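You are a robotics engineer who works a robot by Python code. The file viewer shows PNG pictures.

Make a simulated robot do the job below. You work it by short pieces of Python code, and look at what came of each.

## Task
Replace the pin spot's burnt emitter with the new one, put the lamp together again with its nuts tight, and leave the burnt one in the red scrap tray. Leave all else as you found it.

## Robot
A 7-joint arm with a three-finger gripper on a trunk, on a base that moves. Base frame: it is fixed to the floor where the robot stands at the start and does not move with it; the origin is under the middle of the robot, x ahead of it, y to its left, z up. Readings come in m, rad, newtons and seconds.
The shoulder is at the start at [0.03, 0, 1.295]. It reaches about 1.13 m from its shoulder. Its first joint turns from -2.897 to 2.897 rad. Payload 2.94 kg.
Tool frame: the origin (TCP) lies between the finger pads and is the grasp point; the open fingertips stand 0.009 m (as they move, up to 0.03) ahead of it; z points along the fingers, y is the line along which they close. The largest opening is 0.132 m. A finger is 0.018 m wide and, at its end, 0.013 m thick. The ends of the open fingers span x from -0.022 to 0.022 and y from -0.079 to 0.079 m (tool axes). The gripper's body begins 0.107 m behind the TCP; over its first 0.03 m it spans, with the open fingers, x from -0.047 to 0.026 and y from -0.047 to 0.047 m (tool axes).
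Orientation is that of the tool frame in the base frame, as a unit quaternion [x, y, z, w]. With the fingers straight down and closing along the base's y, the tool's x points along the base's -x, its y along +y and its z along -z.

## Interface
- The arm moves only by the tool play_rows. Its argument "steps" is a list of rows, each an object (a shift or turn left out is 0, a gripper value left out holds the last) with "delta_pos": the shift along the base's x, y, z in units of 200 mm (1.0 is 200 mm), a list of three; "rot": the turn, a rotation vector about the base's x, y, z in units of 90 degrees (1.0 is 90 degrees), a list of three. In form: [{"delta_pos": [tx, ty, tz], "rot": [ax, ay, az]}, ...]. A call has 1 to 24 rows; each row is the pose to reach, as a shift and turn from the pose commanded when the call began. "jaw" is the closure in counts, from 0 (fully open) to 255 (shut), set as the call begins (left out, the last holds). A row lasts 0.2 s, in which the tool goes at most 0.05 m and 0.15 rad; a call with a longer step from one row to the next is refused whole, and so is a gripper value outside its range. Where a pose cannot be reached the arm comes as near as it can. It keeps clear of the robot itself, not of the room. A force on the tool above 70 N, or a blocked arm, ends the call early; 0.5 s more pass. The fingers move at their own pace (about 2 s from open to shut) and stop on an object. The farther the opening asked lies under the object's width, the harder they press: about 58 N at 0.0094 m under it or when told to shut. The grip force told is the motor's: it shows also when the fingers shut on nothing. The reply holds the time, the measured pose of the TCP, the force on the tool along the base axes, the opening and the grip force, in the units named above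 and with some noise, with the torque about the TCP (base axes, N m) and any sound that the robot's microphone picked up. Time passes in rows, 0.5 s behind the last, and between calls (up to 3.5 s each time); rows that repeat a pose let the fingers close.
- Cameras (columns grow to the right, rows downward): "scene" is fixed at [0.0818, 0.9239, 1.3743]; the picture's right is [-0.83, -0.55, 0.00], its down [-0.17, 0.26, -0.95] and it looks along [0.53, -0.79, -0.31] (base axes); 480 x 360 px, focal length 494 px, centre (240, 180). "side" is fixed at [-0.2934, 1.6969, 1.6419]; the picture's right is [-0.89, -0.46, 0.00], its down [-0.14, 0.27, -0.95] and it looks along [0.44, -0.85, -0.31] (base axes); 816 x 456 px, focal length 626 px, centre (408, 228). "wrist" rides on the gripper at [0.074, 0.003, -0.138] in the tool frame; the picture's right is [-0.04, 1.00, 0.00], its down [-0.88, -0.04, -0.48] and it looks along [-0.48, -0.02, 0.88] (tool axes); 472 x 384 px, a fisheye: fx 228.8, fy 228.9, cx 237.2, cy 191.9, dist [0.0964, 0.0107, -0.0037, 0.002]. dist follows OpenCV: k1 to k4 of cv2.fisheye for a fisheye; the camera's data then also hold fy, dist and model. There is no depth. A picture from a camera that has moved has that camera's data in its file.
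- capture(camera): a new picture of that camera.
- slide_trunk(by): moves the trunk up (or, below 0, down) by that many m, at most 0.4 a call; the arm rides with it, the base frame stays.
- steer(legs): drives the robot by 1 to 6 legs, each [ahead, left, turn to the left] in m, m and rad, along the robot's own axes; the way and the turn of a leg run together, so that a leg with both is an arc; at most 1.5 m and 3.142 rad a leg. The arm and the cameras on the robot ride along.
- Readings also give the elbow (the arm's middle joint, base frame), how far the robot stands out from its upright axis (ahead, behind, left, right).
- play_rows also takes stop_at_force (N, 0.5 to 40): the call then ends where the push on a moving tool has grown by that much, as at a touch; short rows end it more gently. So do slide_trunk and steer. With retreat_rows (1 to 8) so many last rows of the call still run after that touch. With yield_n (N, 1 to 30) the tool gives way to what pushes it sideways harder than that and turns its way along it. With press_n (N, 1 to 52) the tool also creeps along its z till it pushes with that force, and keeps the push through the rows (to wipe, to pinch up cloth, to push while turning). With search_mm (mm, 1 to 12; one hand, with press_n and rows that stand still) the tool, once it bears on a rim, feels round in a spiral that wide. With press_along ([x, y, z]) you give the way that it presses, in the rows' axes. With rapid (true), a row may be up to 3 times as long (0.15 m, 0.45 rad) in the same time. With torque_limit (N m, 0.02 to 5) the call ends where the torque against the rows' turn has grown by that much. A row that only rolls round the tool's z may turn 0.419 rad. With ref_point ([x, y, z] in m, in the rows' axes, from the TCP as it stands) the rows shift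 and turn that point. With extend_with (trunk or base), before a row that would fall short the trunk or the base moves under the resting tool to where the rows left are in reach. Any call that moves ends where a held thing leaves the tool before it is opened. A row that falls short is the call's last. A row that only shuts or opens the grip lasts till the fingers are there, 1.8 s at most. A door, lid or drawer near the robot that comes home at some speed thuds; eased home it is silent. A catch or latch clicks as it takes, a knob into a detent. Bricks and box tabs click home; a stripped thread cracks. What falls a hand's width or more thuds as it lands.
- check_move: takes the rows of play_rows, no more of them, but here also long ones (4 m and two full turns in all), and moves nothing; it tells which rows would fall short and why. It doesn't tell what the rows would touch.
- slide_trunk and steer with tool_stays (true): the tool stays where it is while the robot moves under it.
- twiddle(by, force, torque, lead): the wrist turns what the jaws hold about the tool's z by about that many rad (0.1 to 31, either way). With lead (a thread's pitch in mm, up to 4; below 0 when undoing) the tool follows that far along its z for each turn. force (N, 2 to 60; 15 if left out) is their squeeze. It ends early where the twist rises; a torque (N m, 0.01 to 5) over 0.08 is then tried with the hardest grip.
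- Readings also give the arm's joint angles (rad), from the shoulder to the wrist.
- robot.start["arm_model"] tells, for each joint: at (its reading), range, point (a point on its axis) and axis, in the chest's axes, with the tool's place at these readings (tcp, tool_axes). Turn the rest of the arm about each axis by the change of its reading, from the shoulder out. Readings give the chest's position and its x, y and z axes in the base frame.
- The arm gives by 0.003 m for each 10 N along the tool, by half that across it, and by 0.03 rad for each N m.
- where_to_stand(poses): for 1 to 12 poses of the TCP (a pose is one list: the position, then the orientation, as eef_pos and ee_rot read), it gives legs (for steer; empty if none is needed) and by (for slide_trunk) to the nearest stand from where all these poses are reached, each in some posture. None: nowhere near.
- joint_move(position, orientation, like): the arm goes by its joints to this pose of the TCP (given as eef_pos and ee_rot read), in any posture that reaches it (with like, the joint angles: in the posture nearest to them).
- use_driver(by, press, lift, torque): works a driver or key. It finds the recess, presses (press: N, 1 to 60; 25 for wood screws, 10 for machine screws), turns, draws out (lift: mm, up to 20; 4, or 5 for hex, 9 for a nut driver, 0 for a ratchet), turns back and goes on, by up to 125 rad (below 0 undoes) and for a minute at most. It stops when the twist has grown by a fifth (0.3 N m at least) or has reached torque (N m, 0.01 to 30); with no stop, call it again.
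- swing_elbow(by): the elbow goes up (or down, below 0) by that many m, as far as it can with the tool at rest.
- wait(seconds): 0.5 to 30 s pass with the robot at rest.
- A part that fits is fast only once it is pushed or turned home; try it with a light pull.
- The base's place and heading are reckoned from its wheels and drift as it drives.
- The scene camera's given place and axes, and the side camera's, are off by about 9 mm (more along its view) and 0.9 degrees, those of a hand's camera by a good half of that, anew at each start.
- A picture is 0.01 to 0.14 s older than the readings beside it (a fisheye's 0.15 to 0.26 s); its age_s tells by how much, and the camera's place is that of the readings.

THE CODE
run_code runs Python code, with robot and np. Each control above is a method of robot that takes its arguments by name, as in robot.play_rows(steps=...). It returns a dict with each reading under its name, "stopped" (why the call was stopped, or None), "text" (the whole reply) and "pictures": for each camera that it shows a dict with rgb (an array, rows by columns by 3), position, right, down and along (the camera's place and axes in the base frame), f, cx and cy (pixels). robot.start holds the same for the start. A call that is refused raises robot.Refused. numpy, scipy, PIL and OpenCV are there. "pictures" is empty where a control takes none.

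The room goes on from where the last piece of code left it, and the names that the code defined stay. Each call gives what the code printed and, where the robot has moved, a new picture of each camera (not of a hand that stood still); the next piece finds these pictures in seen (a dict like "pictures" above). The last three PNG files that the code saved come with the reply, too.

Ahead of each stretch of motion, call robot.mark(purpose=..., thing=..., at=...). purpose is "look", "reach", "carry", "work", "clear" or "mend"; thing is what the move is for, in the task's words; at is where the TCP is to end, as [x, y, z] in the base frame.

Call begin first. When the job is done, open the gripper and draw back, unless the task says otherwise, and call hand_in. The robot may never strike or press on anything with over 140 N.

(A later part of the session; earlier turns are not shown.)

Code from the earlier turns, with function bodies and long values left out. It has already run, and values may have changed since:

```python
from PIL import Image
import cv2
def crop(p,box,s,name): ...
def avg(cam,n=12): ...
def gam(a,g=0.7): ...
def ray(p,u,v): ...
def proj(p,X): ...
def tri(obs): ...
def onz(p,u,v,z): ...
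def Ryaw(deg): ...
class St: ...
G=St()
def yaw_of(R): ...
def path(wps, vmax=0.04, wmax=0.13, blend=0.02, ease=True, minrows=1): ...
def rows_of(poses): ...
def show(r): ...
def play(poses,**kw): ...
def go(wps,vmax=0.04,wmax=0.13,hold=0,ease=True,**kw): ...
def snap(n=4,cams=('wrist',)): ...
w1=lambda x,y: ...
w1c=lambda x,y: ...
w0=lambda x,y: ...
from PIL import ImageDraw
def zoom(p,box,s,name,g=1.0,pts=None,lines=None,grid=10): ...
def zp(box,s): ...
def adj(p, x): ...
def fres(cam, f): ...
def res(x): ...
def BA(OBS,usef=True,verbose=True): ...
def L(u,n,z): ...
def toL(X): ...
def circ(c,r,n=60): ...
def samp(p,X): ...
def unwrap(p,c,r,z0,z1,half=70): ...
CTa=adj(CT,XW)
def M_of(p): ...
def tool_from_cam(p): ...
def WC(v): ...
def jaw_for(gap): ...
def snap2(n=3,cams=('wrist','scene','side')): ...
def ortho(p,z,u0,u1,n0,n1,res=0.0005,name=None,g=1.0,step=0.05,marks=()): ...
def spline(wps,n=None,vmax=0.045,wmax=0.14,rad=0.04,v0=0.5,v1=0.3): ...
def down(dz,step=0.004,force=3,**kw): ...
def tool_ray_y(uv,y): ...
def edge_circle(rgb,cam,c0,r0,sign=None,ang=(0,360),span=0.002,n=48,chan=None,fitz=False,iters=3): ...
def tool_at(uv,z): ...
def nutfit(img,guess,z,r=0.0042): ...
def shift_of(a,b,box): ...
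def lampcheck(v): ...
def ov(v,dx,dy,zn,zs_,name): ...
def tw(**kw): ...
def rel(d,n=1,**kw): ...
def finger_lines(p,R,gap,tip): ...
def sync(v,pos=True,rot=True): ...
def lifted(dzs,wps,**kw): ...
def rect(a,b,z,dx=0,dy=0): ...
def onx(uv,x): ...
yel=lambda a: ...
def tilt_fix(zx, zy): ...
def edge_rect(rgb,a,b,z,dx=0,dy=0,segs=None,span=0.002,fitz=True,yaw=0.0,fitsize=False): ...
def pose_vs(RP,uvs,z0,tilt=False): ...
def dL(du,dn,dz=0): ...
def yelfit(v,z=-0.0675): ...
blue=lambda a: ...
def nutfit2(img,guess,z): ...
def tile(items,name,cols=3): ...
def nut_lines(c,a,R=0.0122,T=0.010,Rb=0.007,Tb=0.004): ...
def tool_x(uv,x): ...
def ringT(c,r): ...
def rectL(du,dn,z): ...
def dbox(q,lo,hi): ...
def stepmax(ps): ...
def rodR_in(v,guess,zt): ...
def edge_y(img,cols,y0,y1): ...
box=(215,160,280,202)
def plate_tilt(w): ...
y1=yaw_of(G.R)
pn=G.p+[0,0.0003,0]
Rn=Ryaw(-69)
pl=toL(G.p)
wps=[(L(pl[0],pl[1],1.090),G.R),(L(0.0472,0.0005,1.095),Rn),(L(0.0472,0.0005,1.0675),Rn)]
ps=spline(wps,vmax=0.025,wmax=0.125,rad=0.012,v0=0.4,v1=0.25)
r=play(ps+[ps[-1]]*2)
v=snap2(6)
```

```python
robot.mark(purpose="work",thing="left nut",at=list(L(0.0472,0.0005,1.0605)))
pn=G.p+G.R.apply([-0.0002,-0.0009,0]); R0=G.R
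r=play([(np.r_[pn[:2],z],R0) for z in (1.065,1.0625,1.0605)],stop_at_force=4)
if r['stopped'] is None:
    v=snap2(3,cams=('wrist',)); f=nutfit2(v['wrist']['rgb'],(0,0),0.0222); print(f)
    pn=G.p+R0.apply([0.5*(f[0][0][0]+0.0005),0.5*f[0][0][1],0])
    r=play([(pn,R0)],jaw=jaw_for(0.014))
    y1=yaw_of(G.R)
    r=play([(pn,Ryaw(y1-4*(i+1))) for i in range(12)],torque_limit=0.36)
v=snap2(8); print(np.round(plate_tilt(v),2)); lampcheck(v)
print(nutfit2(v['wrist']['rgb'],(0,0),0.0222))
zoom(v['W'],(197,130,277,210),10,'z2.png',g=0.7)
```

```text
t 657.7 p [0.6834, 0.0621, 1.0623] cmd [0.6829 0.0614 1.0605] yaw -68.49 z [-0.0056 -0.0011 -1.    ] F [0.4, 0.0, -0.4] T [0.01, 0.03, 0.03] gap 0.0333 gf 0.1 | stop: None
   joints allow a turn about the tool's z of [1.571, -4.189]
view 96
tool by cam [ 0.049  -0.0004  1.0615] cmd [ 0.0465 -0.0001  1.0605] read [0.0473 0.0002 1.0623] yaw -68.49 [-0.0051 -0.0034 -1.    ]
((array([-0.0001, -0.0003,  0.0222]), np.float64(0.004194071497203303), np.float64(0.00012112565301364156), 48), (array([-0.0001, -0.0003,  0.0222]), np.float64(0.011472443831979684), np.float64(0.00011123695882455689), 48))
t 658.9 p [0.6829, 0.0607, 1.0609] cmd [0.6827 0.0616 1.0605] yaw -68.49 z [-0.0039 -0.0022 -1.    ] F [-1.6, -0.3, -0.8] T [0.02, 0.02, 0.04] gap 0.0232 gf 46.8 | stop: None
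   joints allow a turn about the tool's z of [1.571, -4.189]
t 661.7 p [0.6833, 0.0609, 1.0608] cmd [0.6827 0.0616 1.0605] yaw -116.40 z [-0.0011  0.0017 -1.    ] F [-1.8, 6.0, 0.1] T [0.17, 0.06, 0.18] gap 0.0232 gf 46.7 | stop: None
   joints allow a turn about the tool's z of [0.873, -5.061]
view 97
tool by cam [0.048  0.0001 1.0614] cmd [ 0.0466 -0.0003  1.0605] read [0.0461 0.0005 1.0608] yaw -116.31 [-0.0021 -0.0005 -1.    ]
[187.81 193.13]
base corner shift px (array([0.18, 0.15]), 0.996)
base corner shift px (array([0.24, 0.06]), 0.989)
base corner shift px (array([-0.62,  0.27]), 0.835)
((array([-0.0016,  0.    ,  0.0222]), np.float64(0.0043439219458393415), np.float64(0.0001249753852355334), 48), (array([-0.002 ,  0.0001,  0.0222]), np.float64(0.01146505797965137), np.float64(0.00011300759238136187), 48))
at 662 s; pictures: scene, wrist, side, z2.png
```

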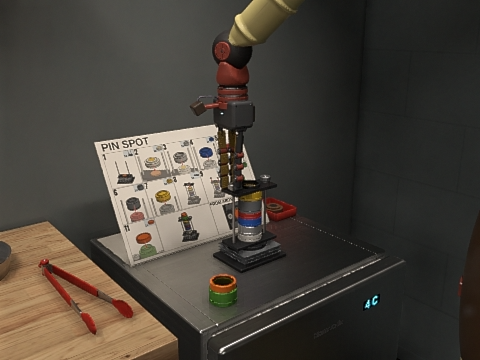

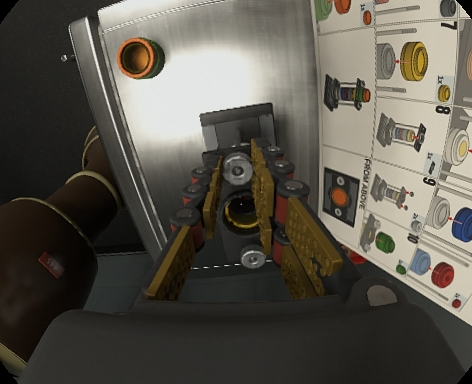

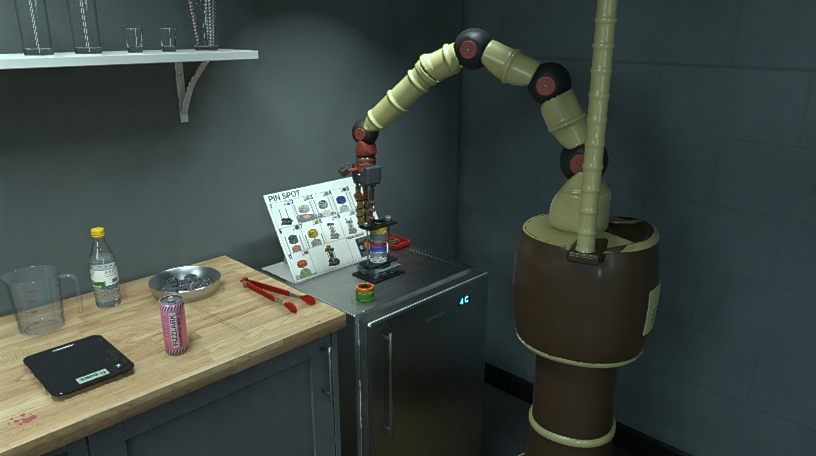

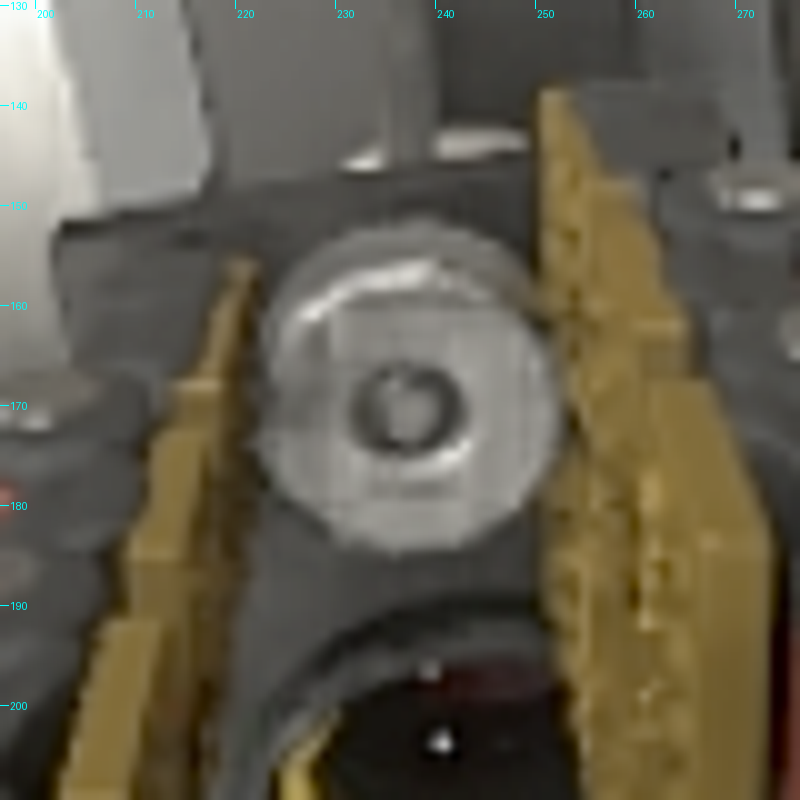

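```python
def stroke(limit,y_start=-68,n=12,step=4,zt=0.0222):
    pn=G.p.copy(); y1=yaw_of(G.R)
    r=play([(pn,Ryaw(y1))],jaw=jaw_for(0.031))
    k=int(np.ceil(abs(y_start-y1)/18))
    r=play([(pn,Ryaw(y1+(y_start-y1)*(i+1)/k)) for i in range(k)])
    v=snap2(3,cams=('wrist',)); f=nutfit2(v['wrist']['rgb'],(0,0),zt); print(f[0][0])
    R0=G.R; pn=G.p+R0.apply([0.6*(f[0][0][0]+0.0003),0.6*f[0][0][1],0])
    r=play([(pn,R0)],jaw=jaw_for(0.013))
    r=play([(pn,Ryaw(y_start-step*(i+1))) for i in range(n)],torque_limit=limit)
    v=snap2(8); print(np.round(plate_tilt(v),2)); lampcheck(v)
    print(nutfit2(v['wrist']['rgb'],(0,0),zt)[0][0])
    zoom(v['W'],(197,130,277,210),10,'z2.png',g=0.7)
    return r,v
r,v=stroke(0.38,n=15,step=3)
print(r['text'])
```

```text
t 663.4 p [0.6828, 0.0609, 1.061] cmd [0.6827 0.0616 1.0605] yaw -116.50 z [-0.0028  0.0006 -1.    ] F [-0.1, 0.1, 0.4] T [0.01, -0.03, -0.01] gap 0.0308 gf 0.0 | stop: None
   mean force [0.47, 0.54, -0.57]
   joints allow a turn about the tool's z of [0.873, -5.061]
t 664.4 p [0.6819, 0.0597, 1.0603] cmd [0.6827 0.0616 1.0605] yaw -67.32 z [ 0.0017 -0.0011 -1.    ] F [-0.3, -0.1, -0.4] T [0.01, -0.02, 0.01] gap 0.0308 gf 0.2 | stop: None
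   joints allow a turn about the tool's z of [1.745, -4.189]
view 98
tool by cam [ 0.0468 -0.0012  1.0597] cmd [ 0.0466 -0.0003  1.0605] read [ 0.0445 -0.0005  1.0603] yaw -67.34 [ 0.0015 -0.0034 -1.    ]
[-0.001  -0.0006  0.0222]
t 665.9 p [0.6814, 0.0597, 1.0604] cmd [0.6825 0.061  1.0605] yaw -67.32 z [ 0.0006 -0.0028 -1.    ] F [-0.4, -0.1, 0.2] T [-0.02, 0.05, 0.06] gap 0.0231 gf 52.2 | stop: None
   joints allow a turn about the tool's z of [1.745, -4.189]
t 669.3 p [0.6811, 0.0609, 1.0598] cmd [0.6825 0.061  1.0605] yaw -112.17 z [ 0.0005  0.0028 -1.    ] F [-0.9, 4.9, -0.6] T [0.07, -0.05, 0.19] gap 0.0231 gf 56.9 | stop: None
   joints allow a turn about the tool's z of [0.873, -5.061]
view 99
tool by cam [ 0.0468 -0.0004  1.0604] cmd [ 0.046  -0.0003  1.0605] read [ 0.0454 -0.0016  1.0598] yaw -112.08 [-0.0024  0.0013 -1.    ]
[187.83 193.13]
base corner shift px (array([0.17, 0.08]), 0.997)
base corner shift px (array([0.25, 0.05]), 0.988)
base corner shift px (array([-0.42,  0.17]), 0.879)
[-0.0012  0.0003  0.0222]
time: 669.3
eef_pos: [0.6811, 0.0609, 1.0598]
ee_rot: [0.83, 0.558, 0.001, -0.001]
ft_force: [-0.9, 4.9, -0.6]
wrist_torque: [0.07, -0.05, 0.19]
finger_gap: 0.0231
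gripper_force: 56.9
joint angles: [-0.089, 0.483, 0.506, 1.319, 0.005, 0.827, 2.042]
elbow: [0.3433, 0.0277, 1.5814]
joints allow a turn about the tool's z of: [0.873, -5.061]
trunk travel left (down, up): [-0.358, 0.182]
robot x, y, heading: [0.0002, 0.0017, 0.001]
stands out: [0.737, 0.27, 0.275, 0.27]
chest position: [0.0079, 0.0032, 1.2942]
chest axes: [[1.0, 0.0, -0.0056], [0.0, 1.0, -0.0023], [0.0056, 0.0023, 1.0]]
at 669 s; pictures: scene, wrist, side, z2.png
```

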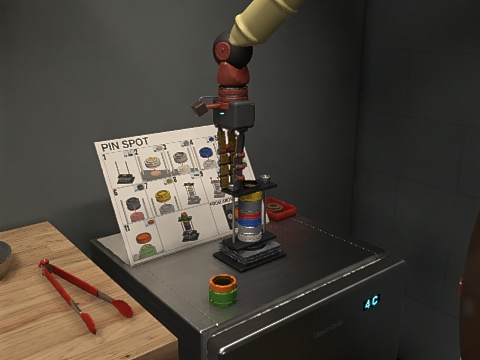

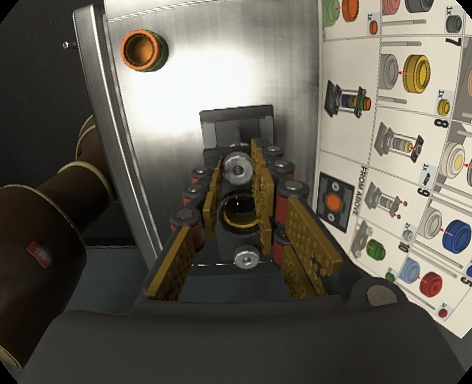

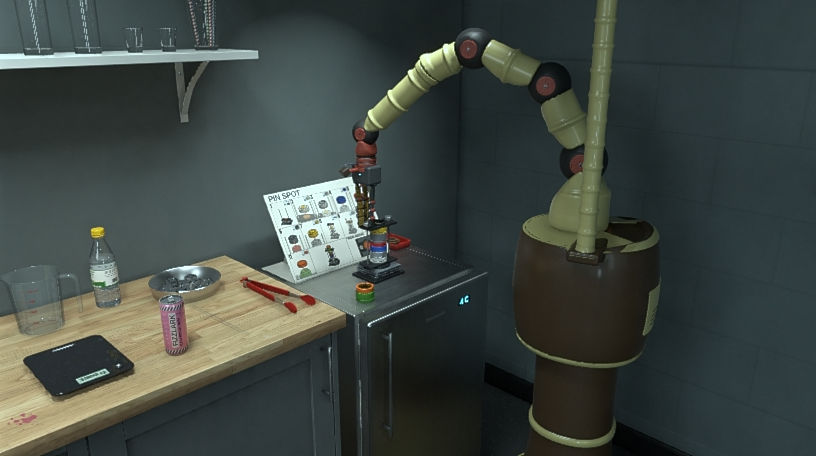

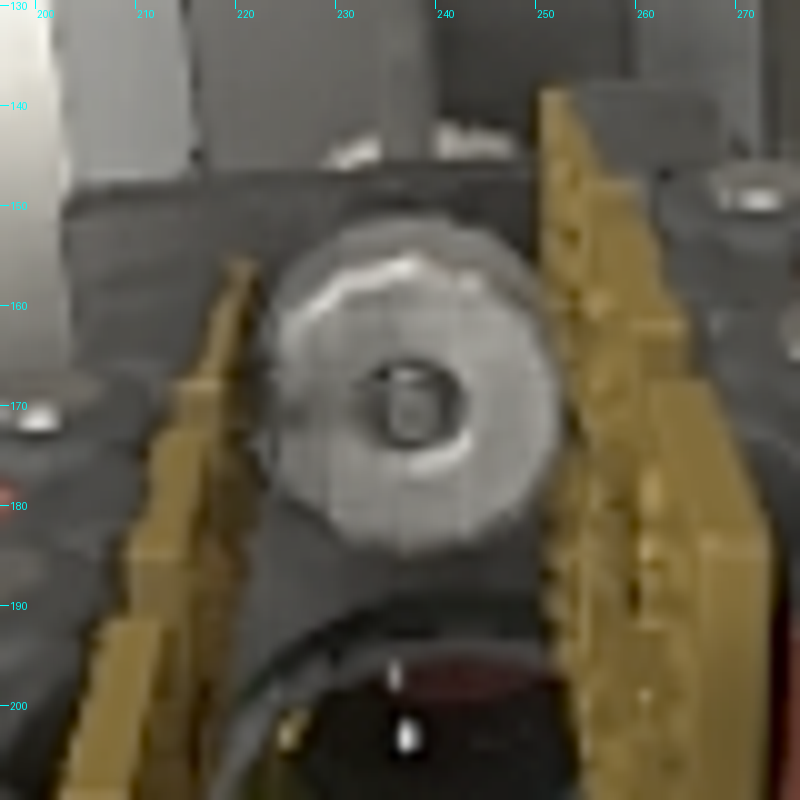

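```python
def poly_phase(img,c,z,r0=0.0095,r1=0.0135):
    # top view of the nut in the tool frame
    g=np.linspace(-0.016,0.016,321); X,Y=np.meshgrid(-g,g,indexing='ij')
    P=np.stack([X.ravel()+c[0],Y.ravel()+c[1],np.full(X.size,z)],1); q=proj(CTa,P).astype(np.float32)
    o=cv2.remap(img,q[:,0].reshape(X.shape),q[:,1].reshape(X.shape),cv2.INTER_CUBIC)
    o=np.clip((o.astype(float)-np.percentile(o,2))/(np.percentile(o,99.5)-np.percentile(o,2)),0,1)**0.7*255
    im=Image.fromarray(o.astype(np.uint8)); dr=ImageDraw.Draw(im)
    for a in range(0,360,30):
        t=np.radians(a); dr.line([(160+135*np.cos(t),160+135*np.sin(t)),(160+155*np.cos(t),160+155*np.sin(t))],fill=(255,0,255))
    return im
ids=[(92,0.0222),(93,0.0222),(94,0.0222),(95,0.029),(96,0.0222),(97,0.0222),(98,0.0222),(99,0.0222)]
im=Image.new('RGB',(321*4,321*2))
for k,(i,z) in enumerate(ids):
    img=G.views[i]['wrist']['rgb']; c=nutfit2(img,(-0.001,0),z)[0][0]
    t=poly_phase(img,c,z); ImageDraw.Draw(t).text((4,4),'%d yaw %.0f'%(i,yaw_of(tool_from_cam(G.views[i]['W'])[1])),fill=(255,255,0)); im.paste(t,(321*(k%4),321*(k//4)))
im.save('z1.png')
```

```text
at 669 s; pictures: z1.png
```

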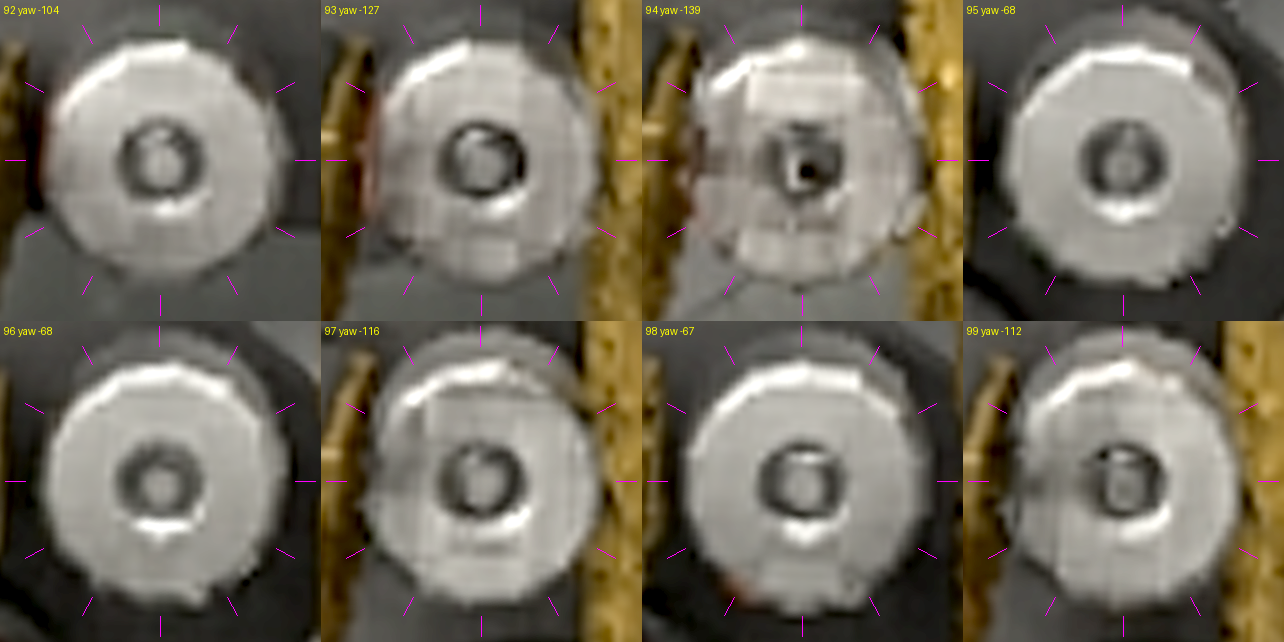

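```python
r,v=stroke(0.36,y_start=-66,n=17,step=3)
print(r['text'])
```

```text
t 671.0 p [0.6806, 0.0609, 1.0599] cmd [0.6825 0.061  1.0605] yaw -112.18 z [-0.0028  0.0005 -1.    ] F [0.0, -0.2, -0.2] T [0.01, 0.01, -0.01] gap 0.0312 gf 0.2 | stop: None
   mean force [0.55, 0.41, -0.33]
   joints allow a turn about the tool's z of [0.873, -5.061]
t 672.1 p [0.6821, 0.06, 1.0611] cmd [0.6825 0.061  1.0605] yaw -65.25 z [-0.0026 -0.0078 -1.    ] F [0.1, -0.1, -0.5] T [-0.02, -0.01, 0.05] gap 0.0312 gf 0.1 | stop: None
   joints allow a turn about the tool's z of [1.745, -4.189]
view 100
tool by cam [0.0461 0.0001 1.0603] cmd [ 0.046  -0.0003  1.0605] read [ 0.0449 -0.0004  1.0611] yaw -65.22 [-0.0024 -0.0066 -1.    ]
[0.0002 0.001  0.0222]
t 673.2 p [0.6813, 0.0611, 1.0605] cmd [0.683  0.0616 1.0605] yaw -65.51 z [-0.0032 -0.005  -1.    ] F [-1.8, -0.1, -0.5] T [0.03, 0.07, 0.08] gap 0.0231 gf 50.1 | stop: None
   joints allow a turn about the tool's z of [1.745, -4.189]
t 677.4 p [0.6816, 0.0613, 1.0602] cmd [0.683  0.0616 1.0605] yaw -116.15 z [-0.0028  0.0006 -1.    ] F [-0.7, 3.7, 0.0] T [0.01, -0.04, 0.15] gap 0.0231 gf 51.8 | stop: None
   joints allow a turn about the tool's z of [0.873, -5.061]
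view 101
tool by cam [ 0.0473 -0.0007  1.0606] cmd [ 0.0466 -0.0001  1.0605] read [ 0.046  -0.0013  1.0602] yaw -116.08 [-0.0039 -0.0003 -1.    ]
[187.83 193.2 ]
base corner shift px (array([0.18, 0.12]), 0.997)
base corner shift px (array([0.23, 0.04]), 0.989)
base corner shift px (array([-0.26,  0.11]), 0.912)
[-0.0012  0.0001  0.0222]
time: 677.4
eef_pos: [0.6816, 0.0613, 1.0602]
ee_rot: [0.849, 0.529, -0.001, -0.001]
ft_force: [-0.7, 3.7, 0.0]
wrist_torque: [0.01, -0.04, 0.15]
finger_gap: 0.0231
gripper_force: 51.8
joint angles: [-0.091, 0.485, 0.506, 1.316, 0.005, 0.831, 2.115]
elbow: [0.3442, 0.0303, 1.5808]
joints allow a turn about the tool's z of: [0.873, -5.061]
trunk travel left (down, up): [-0.358, 0.182]
robot x, y, heading: [0.0002, 0.0017, 0.001]
stands out: [0.739, 0.27, 0.274, 0.27]
chest position: [0.0065, 0.0027, 1.2933]
chest axes: [[1.0, 0.0, -0.0055], [0.0, 1.0, -0.0019], [0.0055, 0.0019, 1.0]]
at 677 s; pictures: scene, wrist, side, z2.png
```

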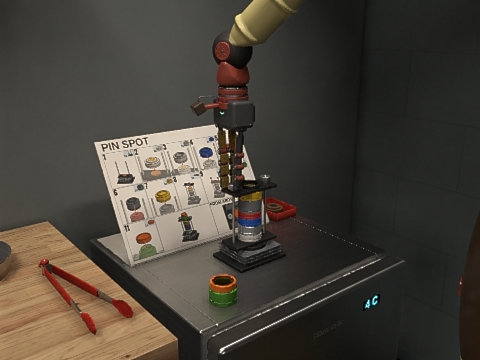

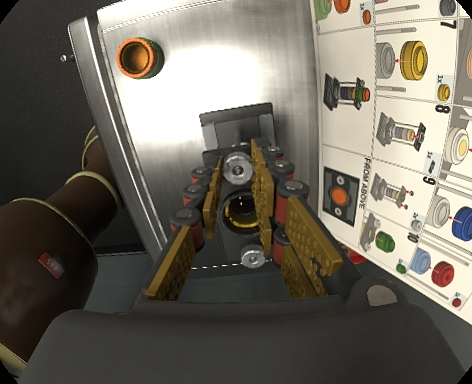

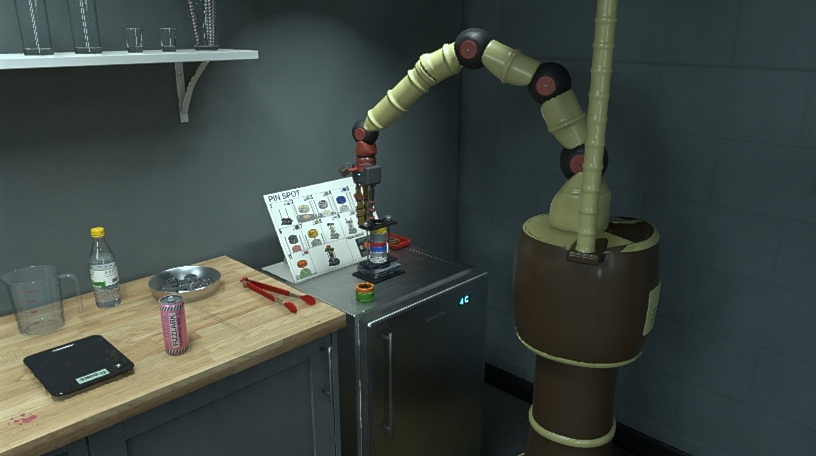

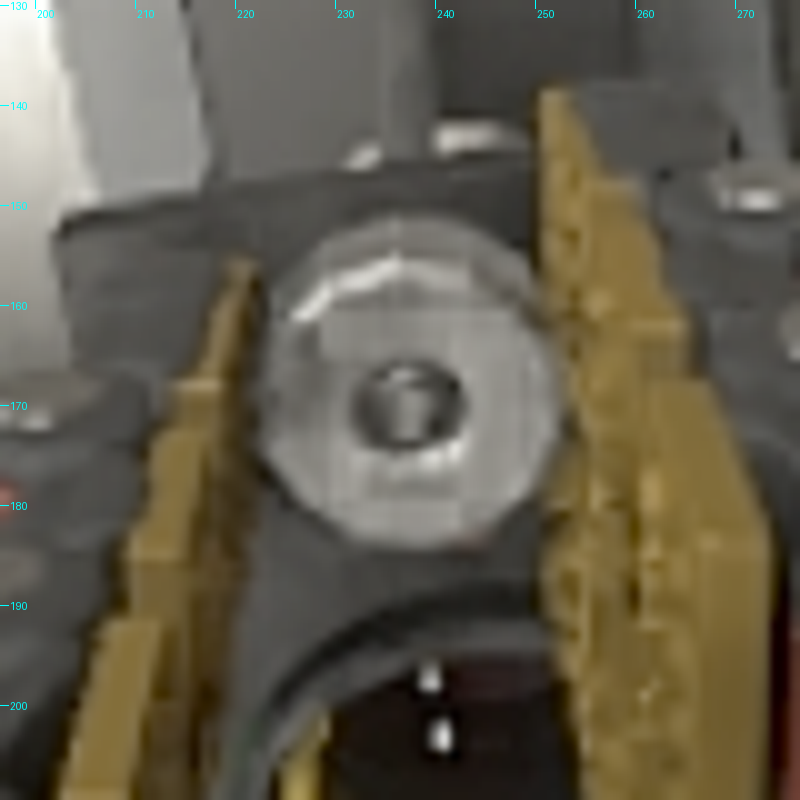

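```python
print([ (l.get('time'),l.get('sound')) for l in G.log if l.get('sound')])
r,v=stroke(0.36,y_start=-66,n=17,step=3)
print(r['text'])
```

```text
[]
t 678.3 p [0.6824, 0.0611, 1.0611] cmd [0.683  0.0616 1.0605] yaw -116.82 z [-0.0028  0.0007 -1.    ] F [-0.4, 0.6, 0.3] T [0.0, 0.07, 0.01] gap 0.0307 gf 0.1 | stop: None
   mean force [-0.49, 1.1, -0.14]
   joints allow a turn about the tool's z of [0.873, -5.061]
t 679.4 p [0.6826, 0.061, 1.0601] cmd [0.683  0.0616 1.0605] yaw -65.50 z [ 0.0034 -0.0022 -1.    ] F [0.2, 0.9, -0.2] T [0.02, -0.01, -0.03] gap 0.0307 gf 0.1 | stop: None
   joints allow a turn about the tool's z of [1.745, -4.189]
view 102
tool by cam [0.0487 0.001  1.0604] cmd [ 0.0466 -0.0001  1.0605] read [ 0.046  -0.0002  1.0601] yaw -65.36 [ 0.0021 -0.0028 -1.    ]
[-0.001  -0.      0.0222]
t 680.5 p [0.6821, 0.0601, 1.0594] cmd [0.6831 0.0612 1.0605] yaw -65.50 z [ 0.0017 -0.0011 -1.    ] F [-1.6, 0.6, -0.3] T [0.0, 0.05, 0.04] gap 0.0231 gf 46.0 | stop: None
   joints allow a turn about the tool's z of [1.745, -4.189]
t 684.7 p [0.6836, 0.0615, 1.0594] cmd [0.6831 0.0612 1.0605] yaw -115.99 z [-0.0032  0.0051 -1.    ] F [-2.9, 5.2, -0.8] T [0.1, 0.02, 0.22] gap 0.0231 gf 52.3 | stop: None
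   joints allow a turn about the tool's z of [0.873, -5.061]
view 103
tool by cam [0.0482 0.0002 1.0593] cmd [0.0463 0.0002 1.0605] read [0.0467 0.0006 1.0594] yaw -116.11 [-0.0052  0.004  -1.    ]
[187.85 193.26]
base corner shift px (array([0.13, 0.04]), 0.997)
base corner shift px (array([0.17, 0.03]), 0.99)
base corner shift px (array([-0.51,  0.21]), 0.841)
[-0.0018  0.0001  0.0222]
time: 684.7
eef_pos: [0.6836, 0.0615, 1.0594]
ee_rot: [0.848, 0.53, 0.0, -0.003]
ft_force: [-2.9, 5.2, -0.8]
wrist_torque: [0.1, 0.02, 0.22]
finger_gap: 0.0231
gripper_force: 52.3
joint angles: [-0.089, 0.487, 0.506, 1.316, 0.007, 0.829, 2.11]
elbow: [0.3447, 0.0272, 1.5784]
joints allow a turn about the tool's z of: [0.873, -5.061]
trunk travel left (down, up): [-0.358, 0.182]
robot x, y, heading: [0.0002, 0.0017, 0.001]
stands out: [0.739, 0.27, 0.275, 0.27]
chest position: [0.0082, 0.0036, 1.2937]
chest axes: [[1.0, 0.0, -0.0056], [0.0, 1.0, -0.0023], [0.0056, 0.0023, 1.0]]
at 685 s; pictures: scene, wrist, side, z2.png
```

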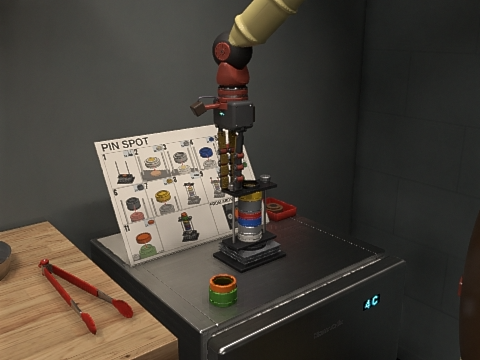

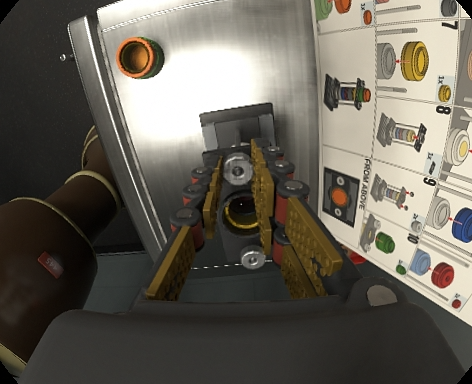

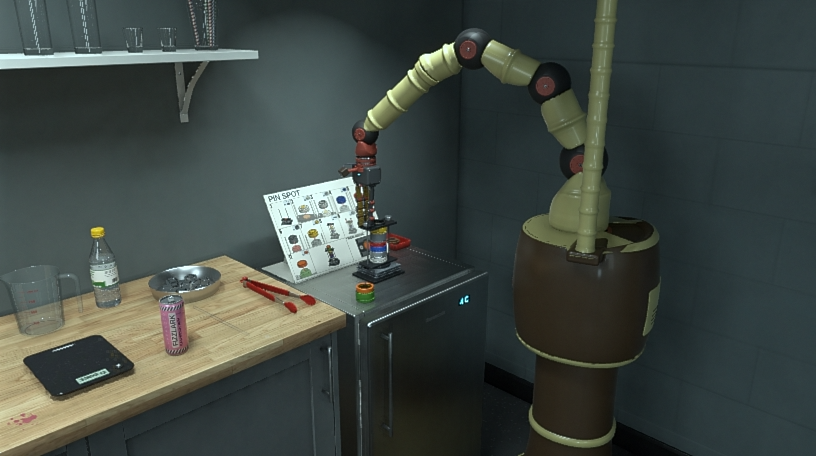

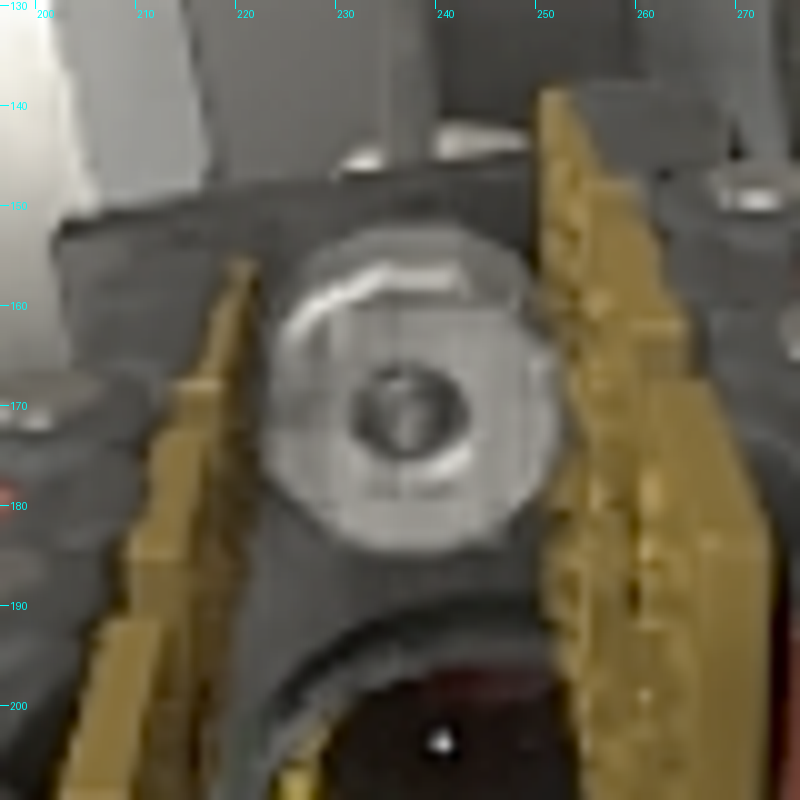

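```python
import re
keys=set()
for l in G.log: keys|=set(l.keys())
print(keys)
for l in G.log:
    for line in l.get('text','').split('\n'):
        if re.search('sound|heard|micro|crack|click|pop|thud',line): print(l.get('time'),line)
r,v=stroke(0.36,y_start=-66,n=17,step=3)
print(r['text'])
```

```text
{'strokes', 'chest position', 'eef_pos', 'trunk travel left (down, up)', 'stopped', 'robot x, y, heading', 'text', 'chest axes', 'pictures', 'fingers rolled', 'stands out', 'stopped in row 4', 'time', 'finger_gap', 'gripper_force', 'joint angles', 'elbow', "joints allow a turn about the tool's z of", 'stopped in row 3', 'mean force', 'heard', 'ee_rot', 'ft_force', 'stopped in row 9', 'stopped in row 5', 'stopped in row 2', 'stopped in row 7', 'stopped in row 10', 'wrist_torque'}
11.6 heard: pop
370.2 heard: thud
t 686.5 p [0.6834, 0.0619, 1.059] cmd [0.6831 0.0612 1.0605] yaw -116.24 z [-0.0038  0.0023 -1.    ] F [0.8, -1.0, -0.3] T [-0.04, 0.01, 0.02] gap 0.031 gf 0.4 | stop: None
   mean force [0.43, 0.45, -0.28]
   joints allow a turn about the tool's z of [0.873, -5.061]
t 687.5 p [0.6816, 0.0595, 1.0602] cmd [0.6831 0.0612 1.0605] yaw -65.60 z [-0.0016 -0.0061 -1.    ] F [-0.6, -0.1, -0.1] T [-0.03, 0.0, 0.0] gap 0.031 gf 0.3 | stop: None
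   joints allow a turn about the tool's z of [1.745, -4.189]
view 104
tool by cam [0.0466 0.0003 1.0593] cmd [0.0463 0.0002 1.0605] read [ 0.0442 -0.0007  1.0602] yaw -65.53 [-0.0016 -0.0057 -1.    ]
[-0.0003  0.0006  0.0222]
t 688.8 p [0.6822, 0.0605, 1.0606] cmd [0.6834 0.0613 1.0605] yaw -65.51 z [-0.0026 -0.0078 -1.    ] F [0.3, 1.0, -0.2] T [0.03, -0.01, 0.05] gap 0.0231 gf 52.6 | stop: None
   joints allow a turn about the tool's z of [1.745, -4.189]
t 692.6 p [0.6826, 0.063, 1.0599] cmd [0.6826 0.063  1.0599] yaw -93.24 z [-0.0057  0.0002 -1.    ] F [0.4, 2.8, -0.4] T [0.05, -0.07, -0.06] gap 0.0229 gf 52.2 | stop: stopped in row 11: the torque grew by the amount asked; the commanded pose is now the measured one
   joints allow a turn about the tool's z of [1.222, -4.712]
   stopped in row 11 the torque grew by the amount asked; the commanded pose is now the measured one
view 105
tool by cam [0.048  0.0005 1.0607] cmd [ 0.0479 -0.0008  1.0599] read [ 0.0479 -0.0008  1.0599] yaw -93.17 [-0.0074 -0.0014 -1.    ]
[187.82 193.27]
base corner shift px (array([ 0.09, -0.04]), 0.997)
base corner shift px (array([ 0.09, -0.02]), 0.991)
base corner shift px (array([-0.31,  0.13]), 0.916)
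[-0.002  -0.0002  0.0222]
time: 692.6
eef_pos: [0.6826, 0.063, 1.0599]
ee_rot: [0.727, 0.687, -0.002, -0.002]
ft_force: [0.4, 2.8, -0.4]
wrist_torque: [0.05, -0.07, -0.06]
finger_gap: 0.0229
gripper_force: 52.2
joint angles: [-0.093, 0.49, 0.503, 1.312, 0.002, 0.836, 1.717]
elbow: [0.3423, 0.0284, 1.5765]
joints allow a turn about the tool's z of: [1.222, -4.712]
trunk travel left (down, up): [-0.358, 0.182]
robot x, y, heading: [0.0002, 0.0017, 0.001]
stands out: [0.739, 0.27, 0.274, 0.27]
chest position: [0.0075, 0.0022, 1.2934]
chest axes: [[1.0, -0.0003, -0.0057], [0.0002, 1.0, -0.0018], [0.0057, 0.0018, 1.0]]
stopped in row 11: the torque grew by the amount asked; the commanded pose is now the measured one
at 693 s; pictures: scene, wrist, side, z2.png
```

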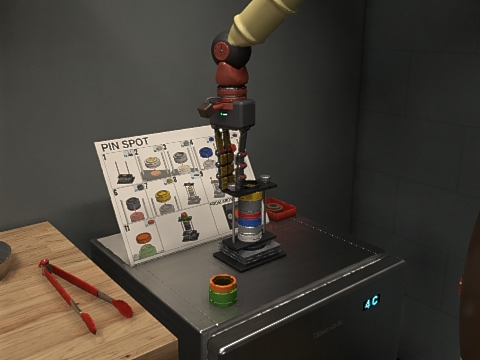

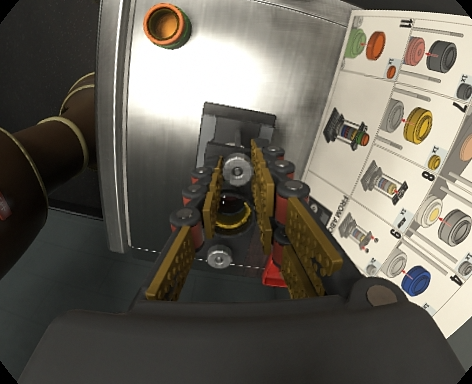

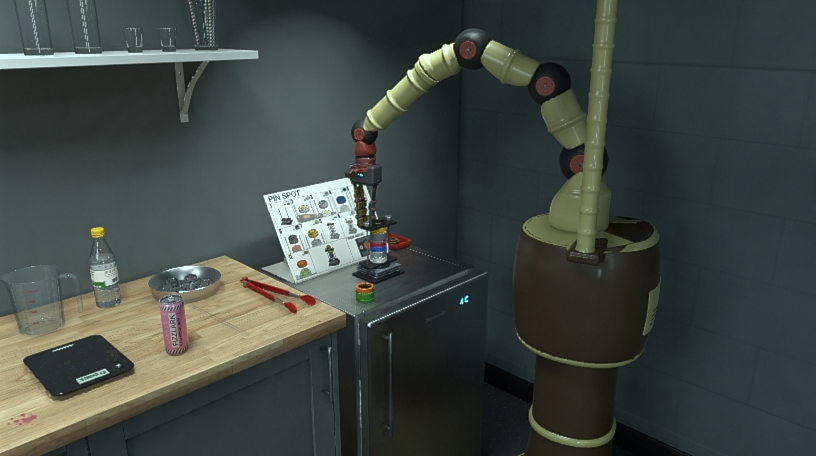

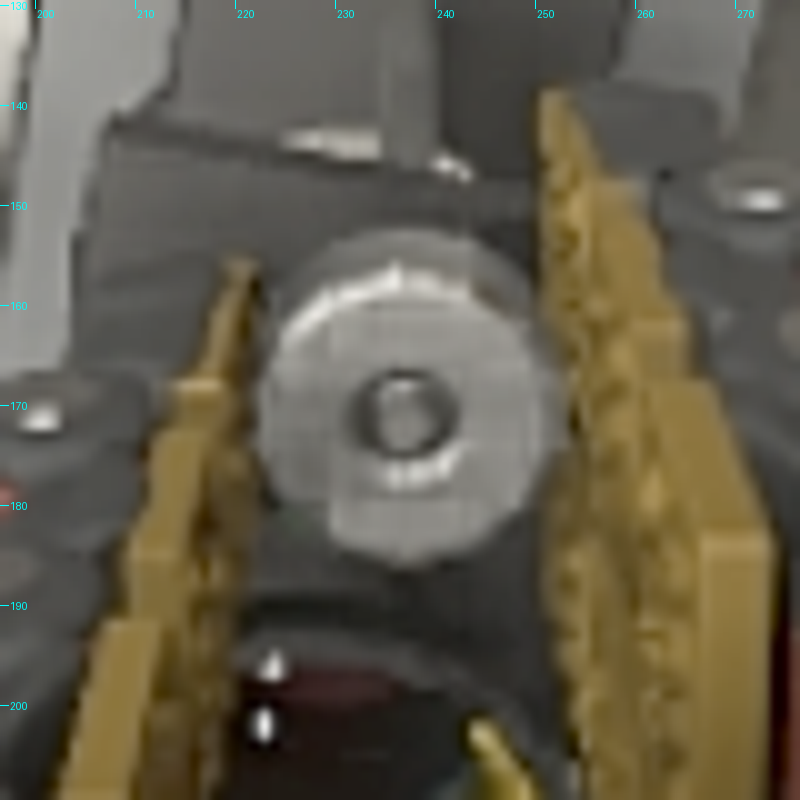

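```python
robot.mark(purpose="reach",thing="right nut",at=list(L(-0.0485,0.0,1.0605)))
sync(v)
r=play([(G.p,Ryaw(yaw_of(G.R)))],jaw=jaw_for(0.034))
Rn=Ryaw(-105)
pl=toL(G.p)
wps=[(L(pl[0],pl[1],1.090),G.R),(L(-0.0480,0.0,1.095),Rn),(L(-0.0480,0.0,1.0675),Rn)]
ps=spline(wps,vmax=0.028,wmax=0.125,rad=0.012,v0=0.4,v1=0.25); print(len(ps),stepmax(ps),[toL(p).round(3).tolist() for p,R in ps])
r=play(ps+[ps[-1]]*2)
v=snap2(6); print(np.round(plate_tilt(v),2))
f=nutfit2(v['wrist']['rgb'],(0,0),0.0295); print(f)
zoom(v['W'],(177,90,297,210),8,'z2.png',g=0.7)
```

```text
t 693.6 p [0.6828, 0.0634, 1.0597] cmd [0.6833 0.0629 1.0603] yaw -93.08 z [ 0.0013 -0.0043 -1.    ] F [0.2, -0.1, 0.0] T [0.05, -0.02, -0.02] gap 0.0338 gf 0.0 | stop: None
   joints allow a turn about the tool's z of [1.222, -4.712]
7 (np.float64(0.027599127870586597), 0.05930625061729871) [[0.048, -0.0, 1.071], [0.035, -0.0, 1.091], [0.007, -0.0, 1.092], [-0.02, -0.0, 1.094], [-0.046, -0.0, 1.09], [-0.048, 0.0, 1.074], [-0.048, 0.0, 1.068]]
t 695.9 p [0.6551, -0.0293, 1.0691] cmd [ 0.6546 -0.0287  1.0675] yaw -104.70 z [-0.0007 -0.0056 -1.    ] F [0.2, -0.2, 0.3] T [-0.01, 0.01, 0.01] gap 0.0337 gf 0.2 | stop: None
   mean force [-0.18, 0.37, -0.25]
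   joints allow a turn about the tool's z of [1.222, -4.712]
view 106
tool by cam [-0.0445 -0.0005  1.0661] cmd [-0.048   0.      1.0675] read [-0.0484  0.0006  1.0691] yaw -104.59 [-0.0011 -0.0056 -1.    ]
[187.87 193.37]
((array([-0.0008,  0.0004,  0.0295]), np.float64(0.0043288974396698465), np.float64(6.979117361493063e-05), 48), (array([-0.0012,  0.0006,  0.0295]), np.float64(0.01117103313393665), np.float64(0.00011706233927281928), 48))
at 696 s; pictures: scene, wrist, side, z2.png
```

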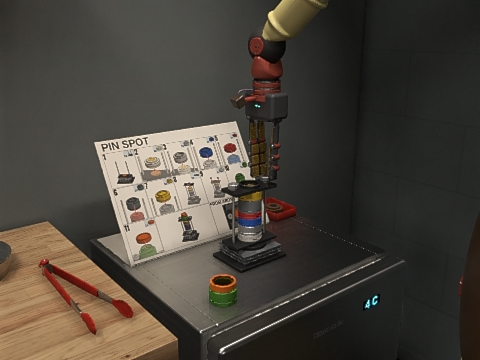

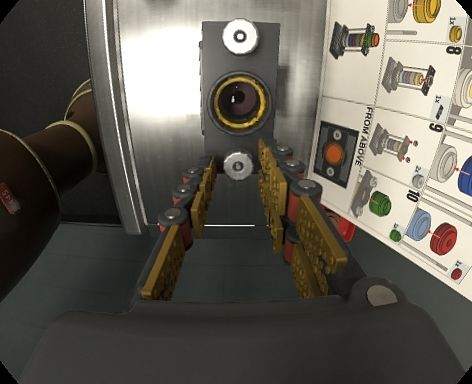

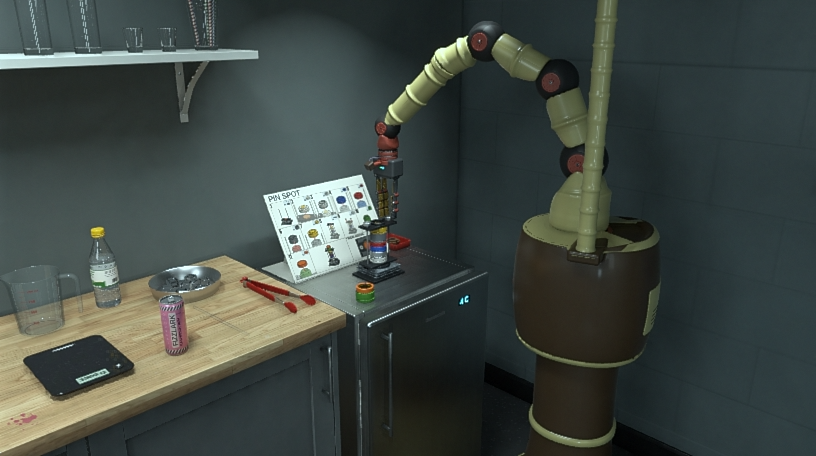

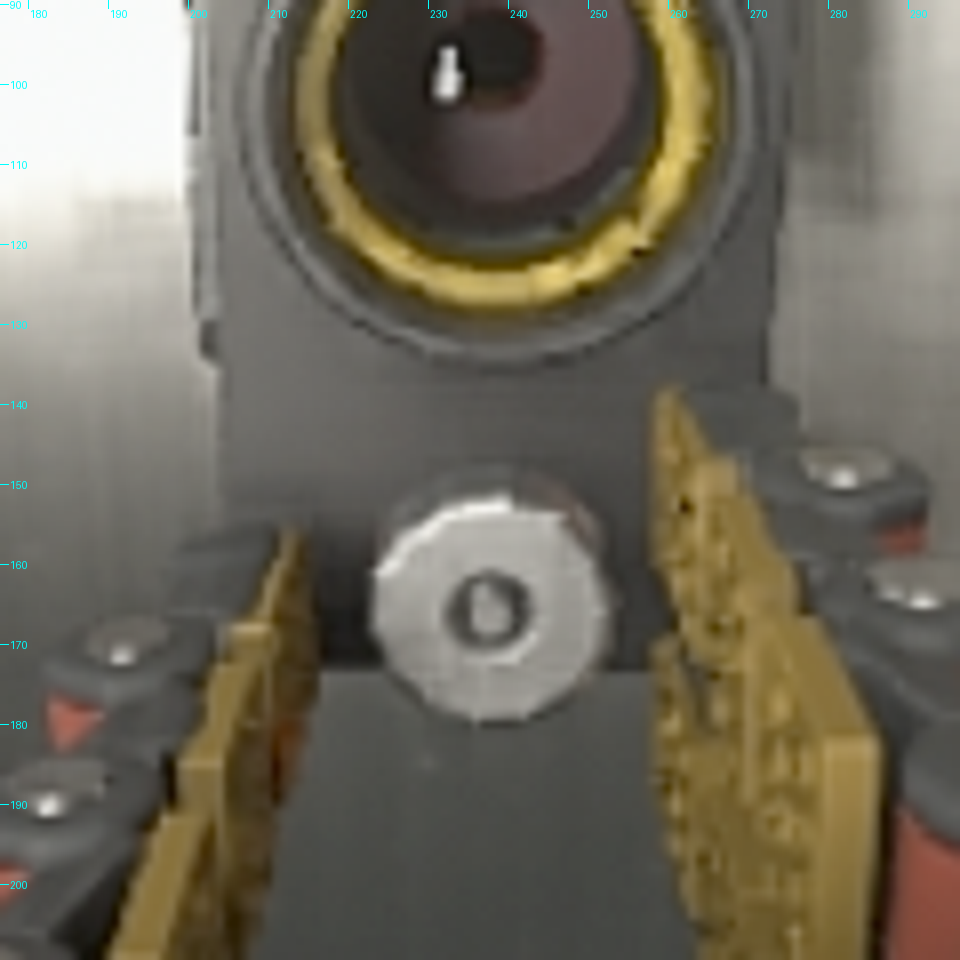

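```python
robot.mark(purpose="work",thing="right nut",at=list(L(-0.0485,0.0,1.0605)))
pn=G.p+G.R.apply([-0.0003,0.0002,0]); R0=G.R
r=play([(np.r_[pn[:2],z],R0) for z in (1.065,1.0625,1.0600)],stop_at_force=4)
if r['stopped'] is None:
    v=snap2(3,cams=('wrist',)); f=nutfit2(v['wrist']['rgb'],(0,0),0.0222); print(f)
    pn=G.p+R0.apply([0.5*(f[0][0][0]+0.0003),0.5*f[0][0][1],0])
    r=play([(pn,R0)],jaw=jaw_for(0.013))
    y1=yaw_of(G.R)
    r=play([(pn,Ryaw(y1-3*(i+1))) for i in range(15)],torque_limit=0.36)
print(r['text'])
v=snap2(8); print(np.round(plate_tilt(v),2)); lampcheck(v)
print(nutfit2(v['wrist']['rgb'],(0,0),0.0222))
zoom(v['W'],(197,130,277,210),10,'z2.png',g=0.7)
```

```text
t 696.8 p [0.6532, -0.0311, 1.0599] cmd [ 0.6547 -0.0291  1.06  ] yaw -104.70 z [-0.0007 -0.0056 -1.    ] F [-0.4, 0.8, 0.6] T [-0.02, 0.01, 0.01] gap 0.034 gf 0.2 | stop: None
   joints allow a turn about the tool's z of [1.222, -4.712]
view 107
tool by cam [-0.0468 -0.0001  1.0599] cmd [-0.0483  0.0002  1.06  ] read [-0.0507 -0.0006  1.0599] yaw -104.61 [-0.0014 -0.0048 -1.    ]
((array([ 0.001 , -0.0006,  0.0222]), np.float64(0.004277722497126685), np.float64(9.798258750198926e-05), 48), (array([ 0.0009, -0.0004,  0.0222]), np.float64(0.01123486203208424), np.float64(0.00010583629802544091), 48))
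t 698.0 p [0.6545, -0.0289, 1.0592] cmd [ 0.6546 -0.0284  1.06  ] yaw -104.79 z [-0.0007 -0.0056 -1.    ] F [-0.4, -0.5, 0.3] T [0.03, -0.04, -0.04] gap 0.0232 gf 45.1 | stop: None
   joints allow a turn about the tool's z of [1.222, -4.712]
t 701.9 p [0.6552, -0.0288, 1.0592] cmd [ 0.6552 -0.0288  1.0592] yaw -139.25 z [ 0.0049  0.004  -1.    ] F [2.2, 0.4, 0.6] T [0.03, -0.1, -0.08] gap 0.0227 gf 52.0 | stop: stopped in row 13: the torque grew by the amount asked; the commanded pose is now the measured one
   joints allow a turn about the tool's z of [0.524, -5.236]
   stopped in row 13 the torque grew by the amount asked; the commanded pose is now the measured one
time: 701.9
eef_pos: [0.6552, -0.0288, 1.0592]
ee_rot: [0.937, 0.348, 0.003, -0.001]
ft_force: [2.2, 0.4, 0.6]
wrist_torque: [0.03, -0.1, -0.08]
finger_gap: 0.0227
gripper_force: 52.0
joint angles: [0.051, 0.41, 0.543, 1.405, 0.007, 0.773, 2.375]
elbow: [0.3253, -0.0161, 1.5948]
joints allow a turn about the tool's z of: [0.524, -5.236]
trunk travel left (down, up): [-0.358, 0.182]
robot x, y, heading: [0.0002, 0.0017, 0.001]
stands out: [0.736, 0.27, 0.272, 0.27]
chest position: [0.0093, 0.0006, 1.2923]
chest axes: [[1.0, -0.0002, -0.0059], [0.0002, 1.0, -0.0007], [0.0059, 0.0007, 1.0]]
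stopped in row 13: the torque grew by the amount asked; the commanded pose is now the measured one
view 108
tool by cam [-0.0464  0.0015  1.0596] cmd [-0.0479  0.0006  1.0592] read [-0.0479  0.0006  1.0592] yaw -139.21 [ 0.0034  0.0053 -1.    ]
[187.84 193.16]
base corner shift px (array([ 0.26, -0.35]), 0.991)
base corner shift px (array([-0.17, -0.23]), 0.984)
base corner shift px (array([-0.16,  0.1 ]), 0.879)
((array([-0.0024, -0.0006,  0.0222]), np.float64(0.004265386749580185), np.float64(0.00016057520018728563), 48), (array([-0.0026, -0.0002,  0.0222]), np.float64(0.011319530839683775), np.float64(0.00011509540209448699), 48))
at 702 s; pictures: scene, wrist, side, z2.png
```

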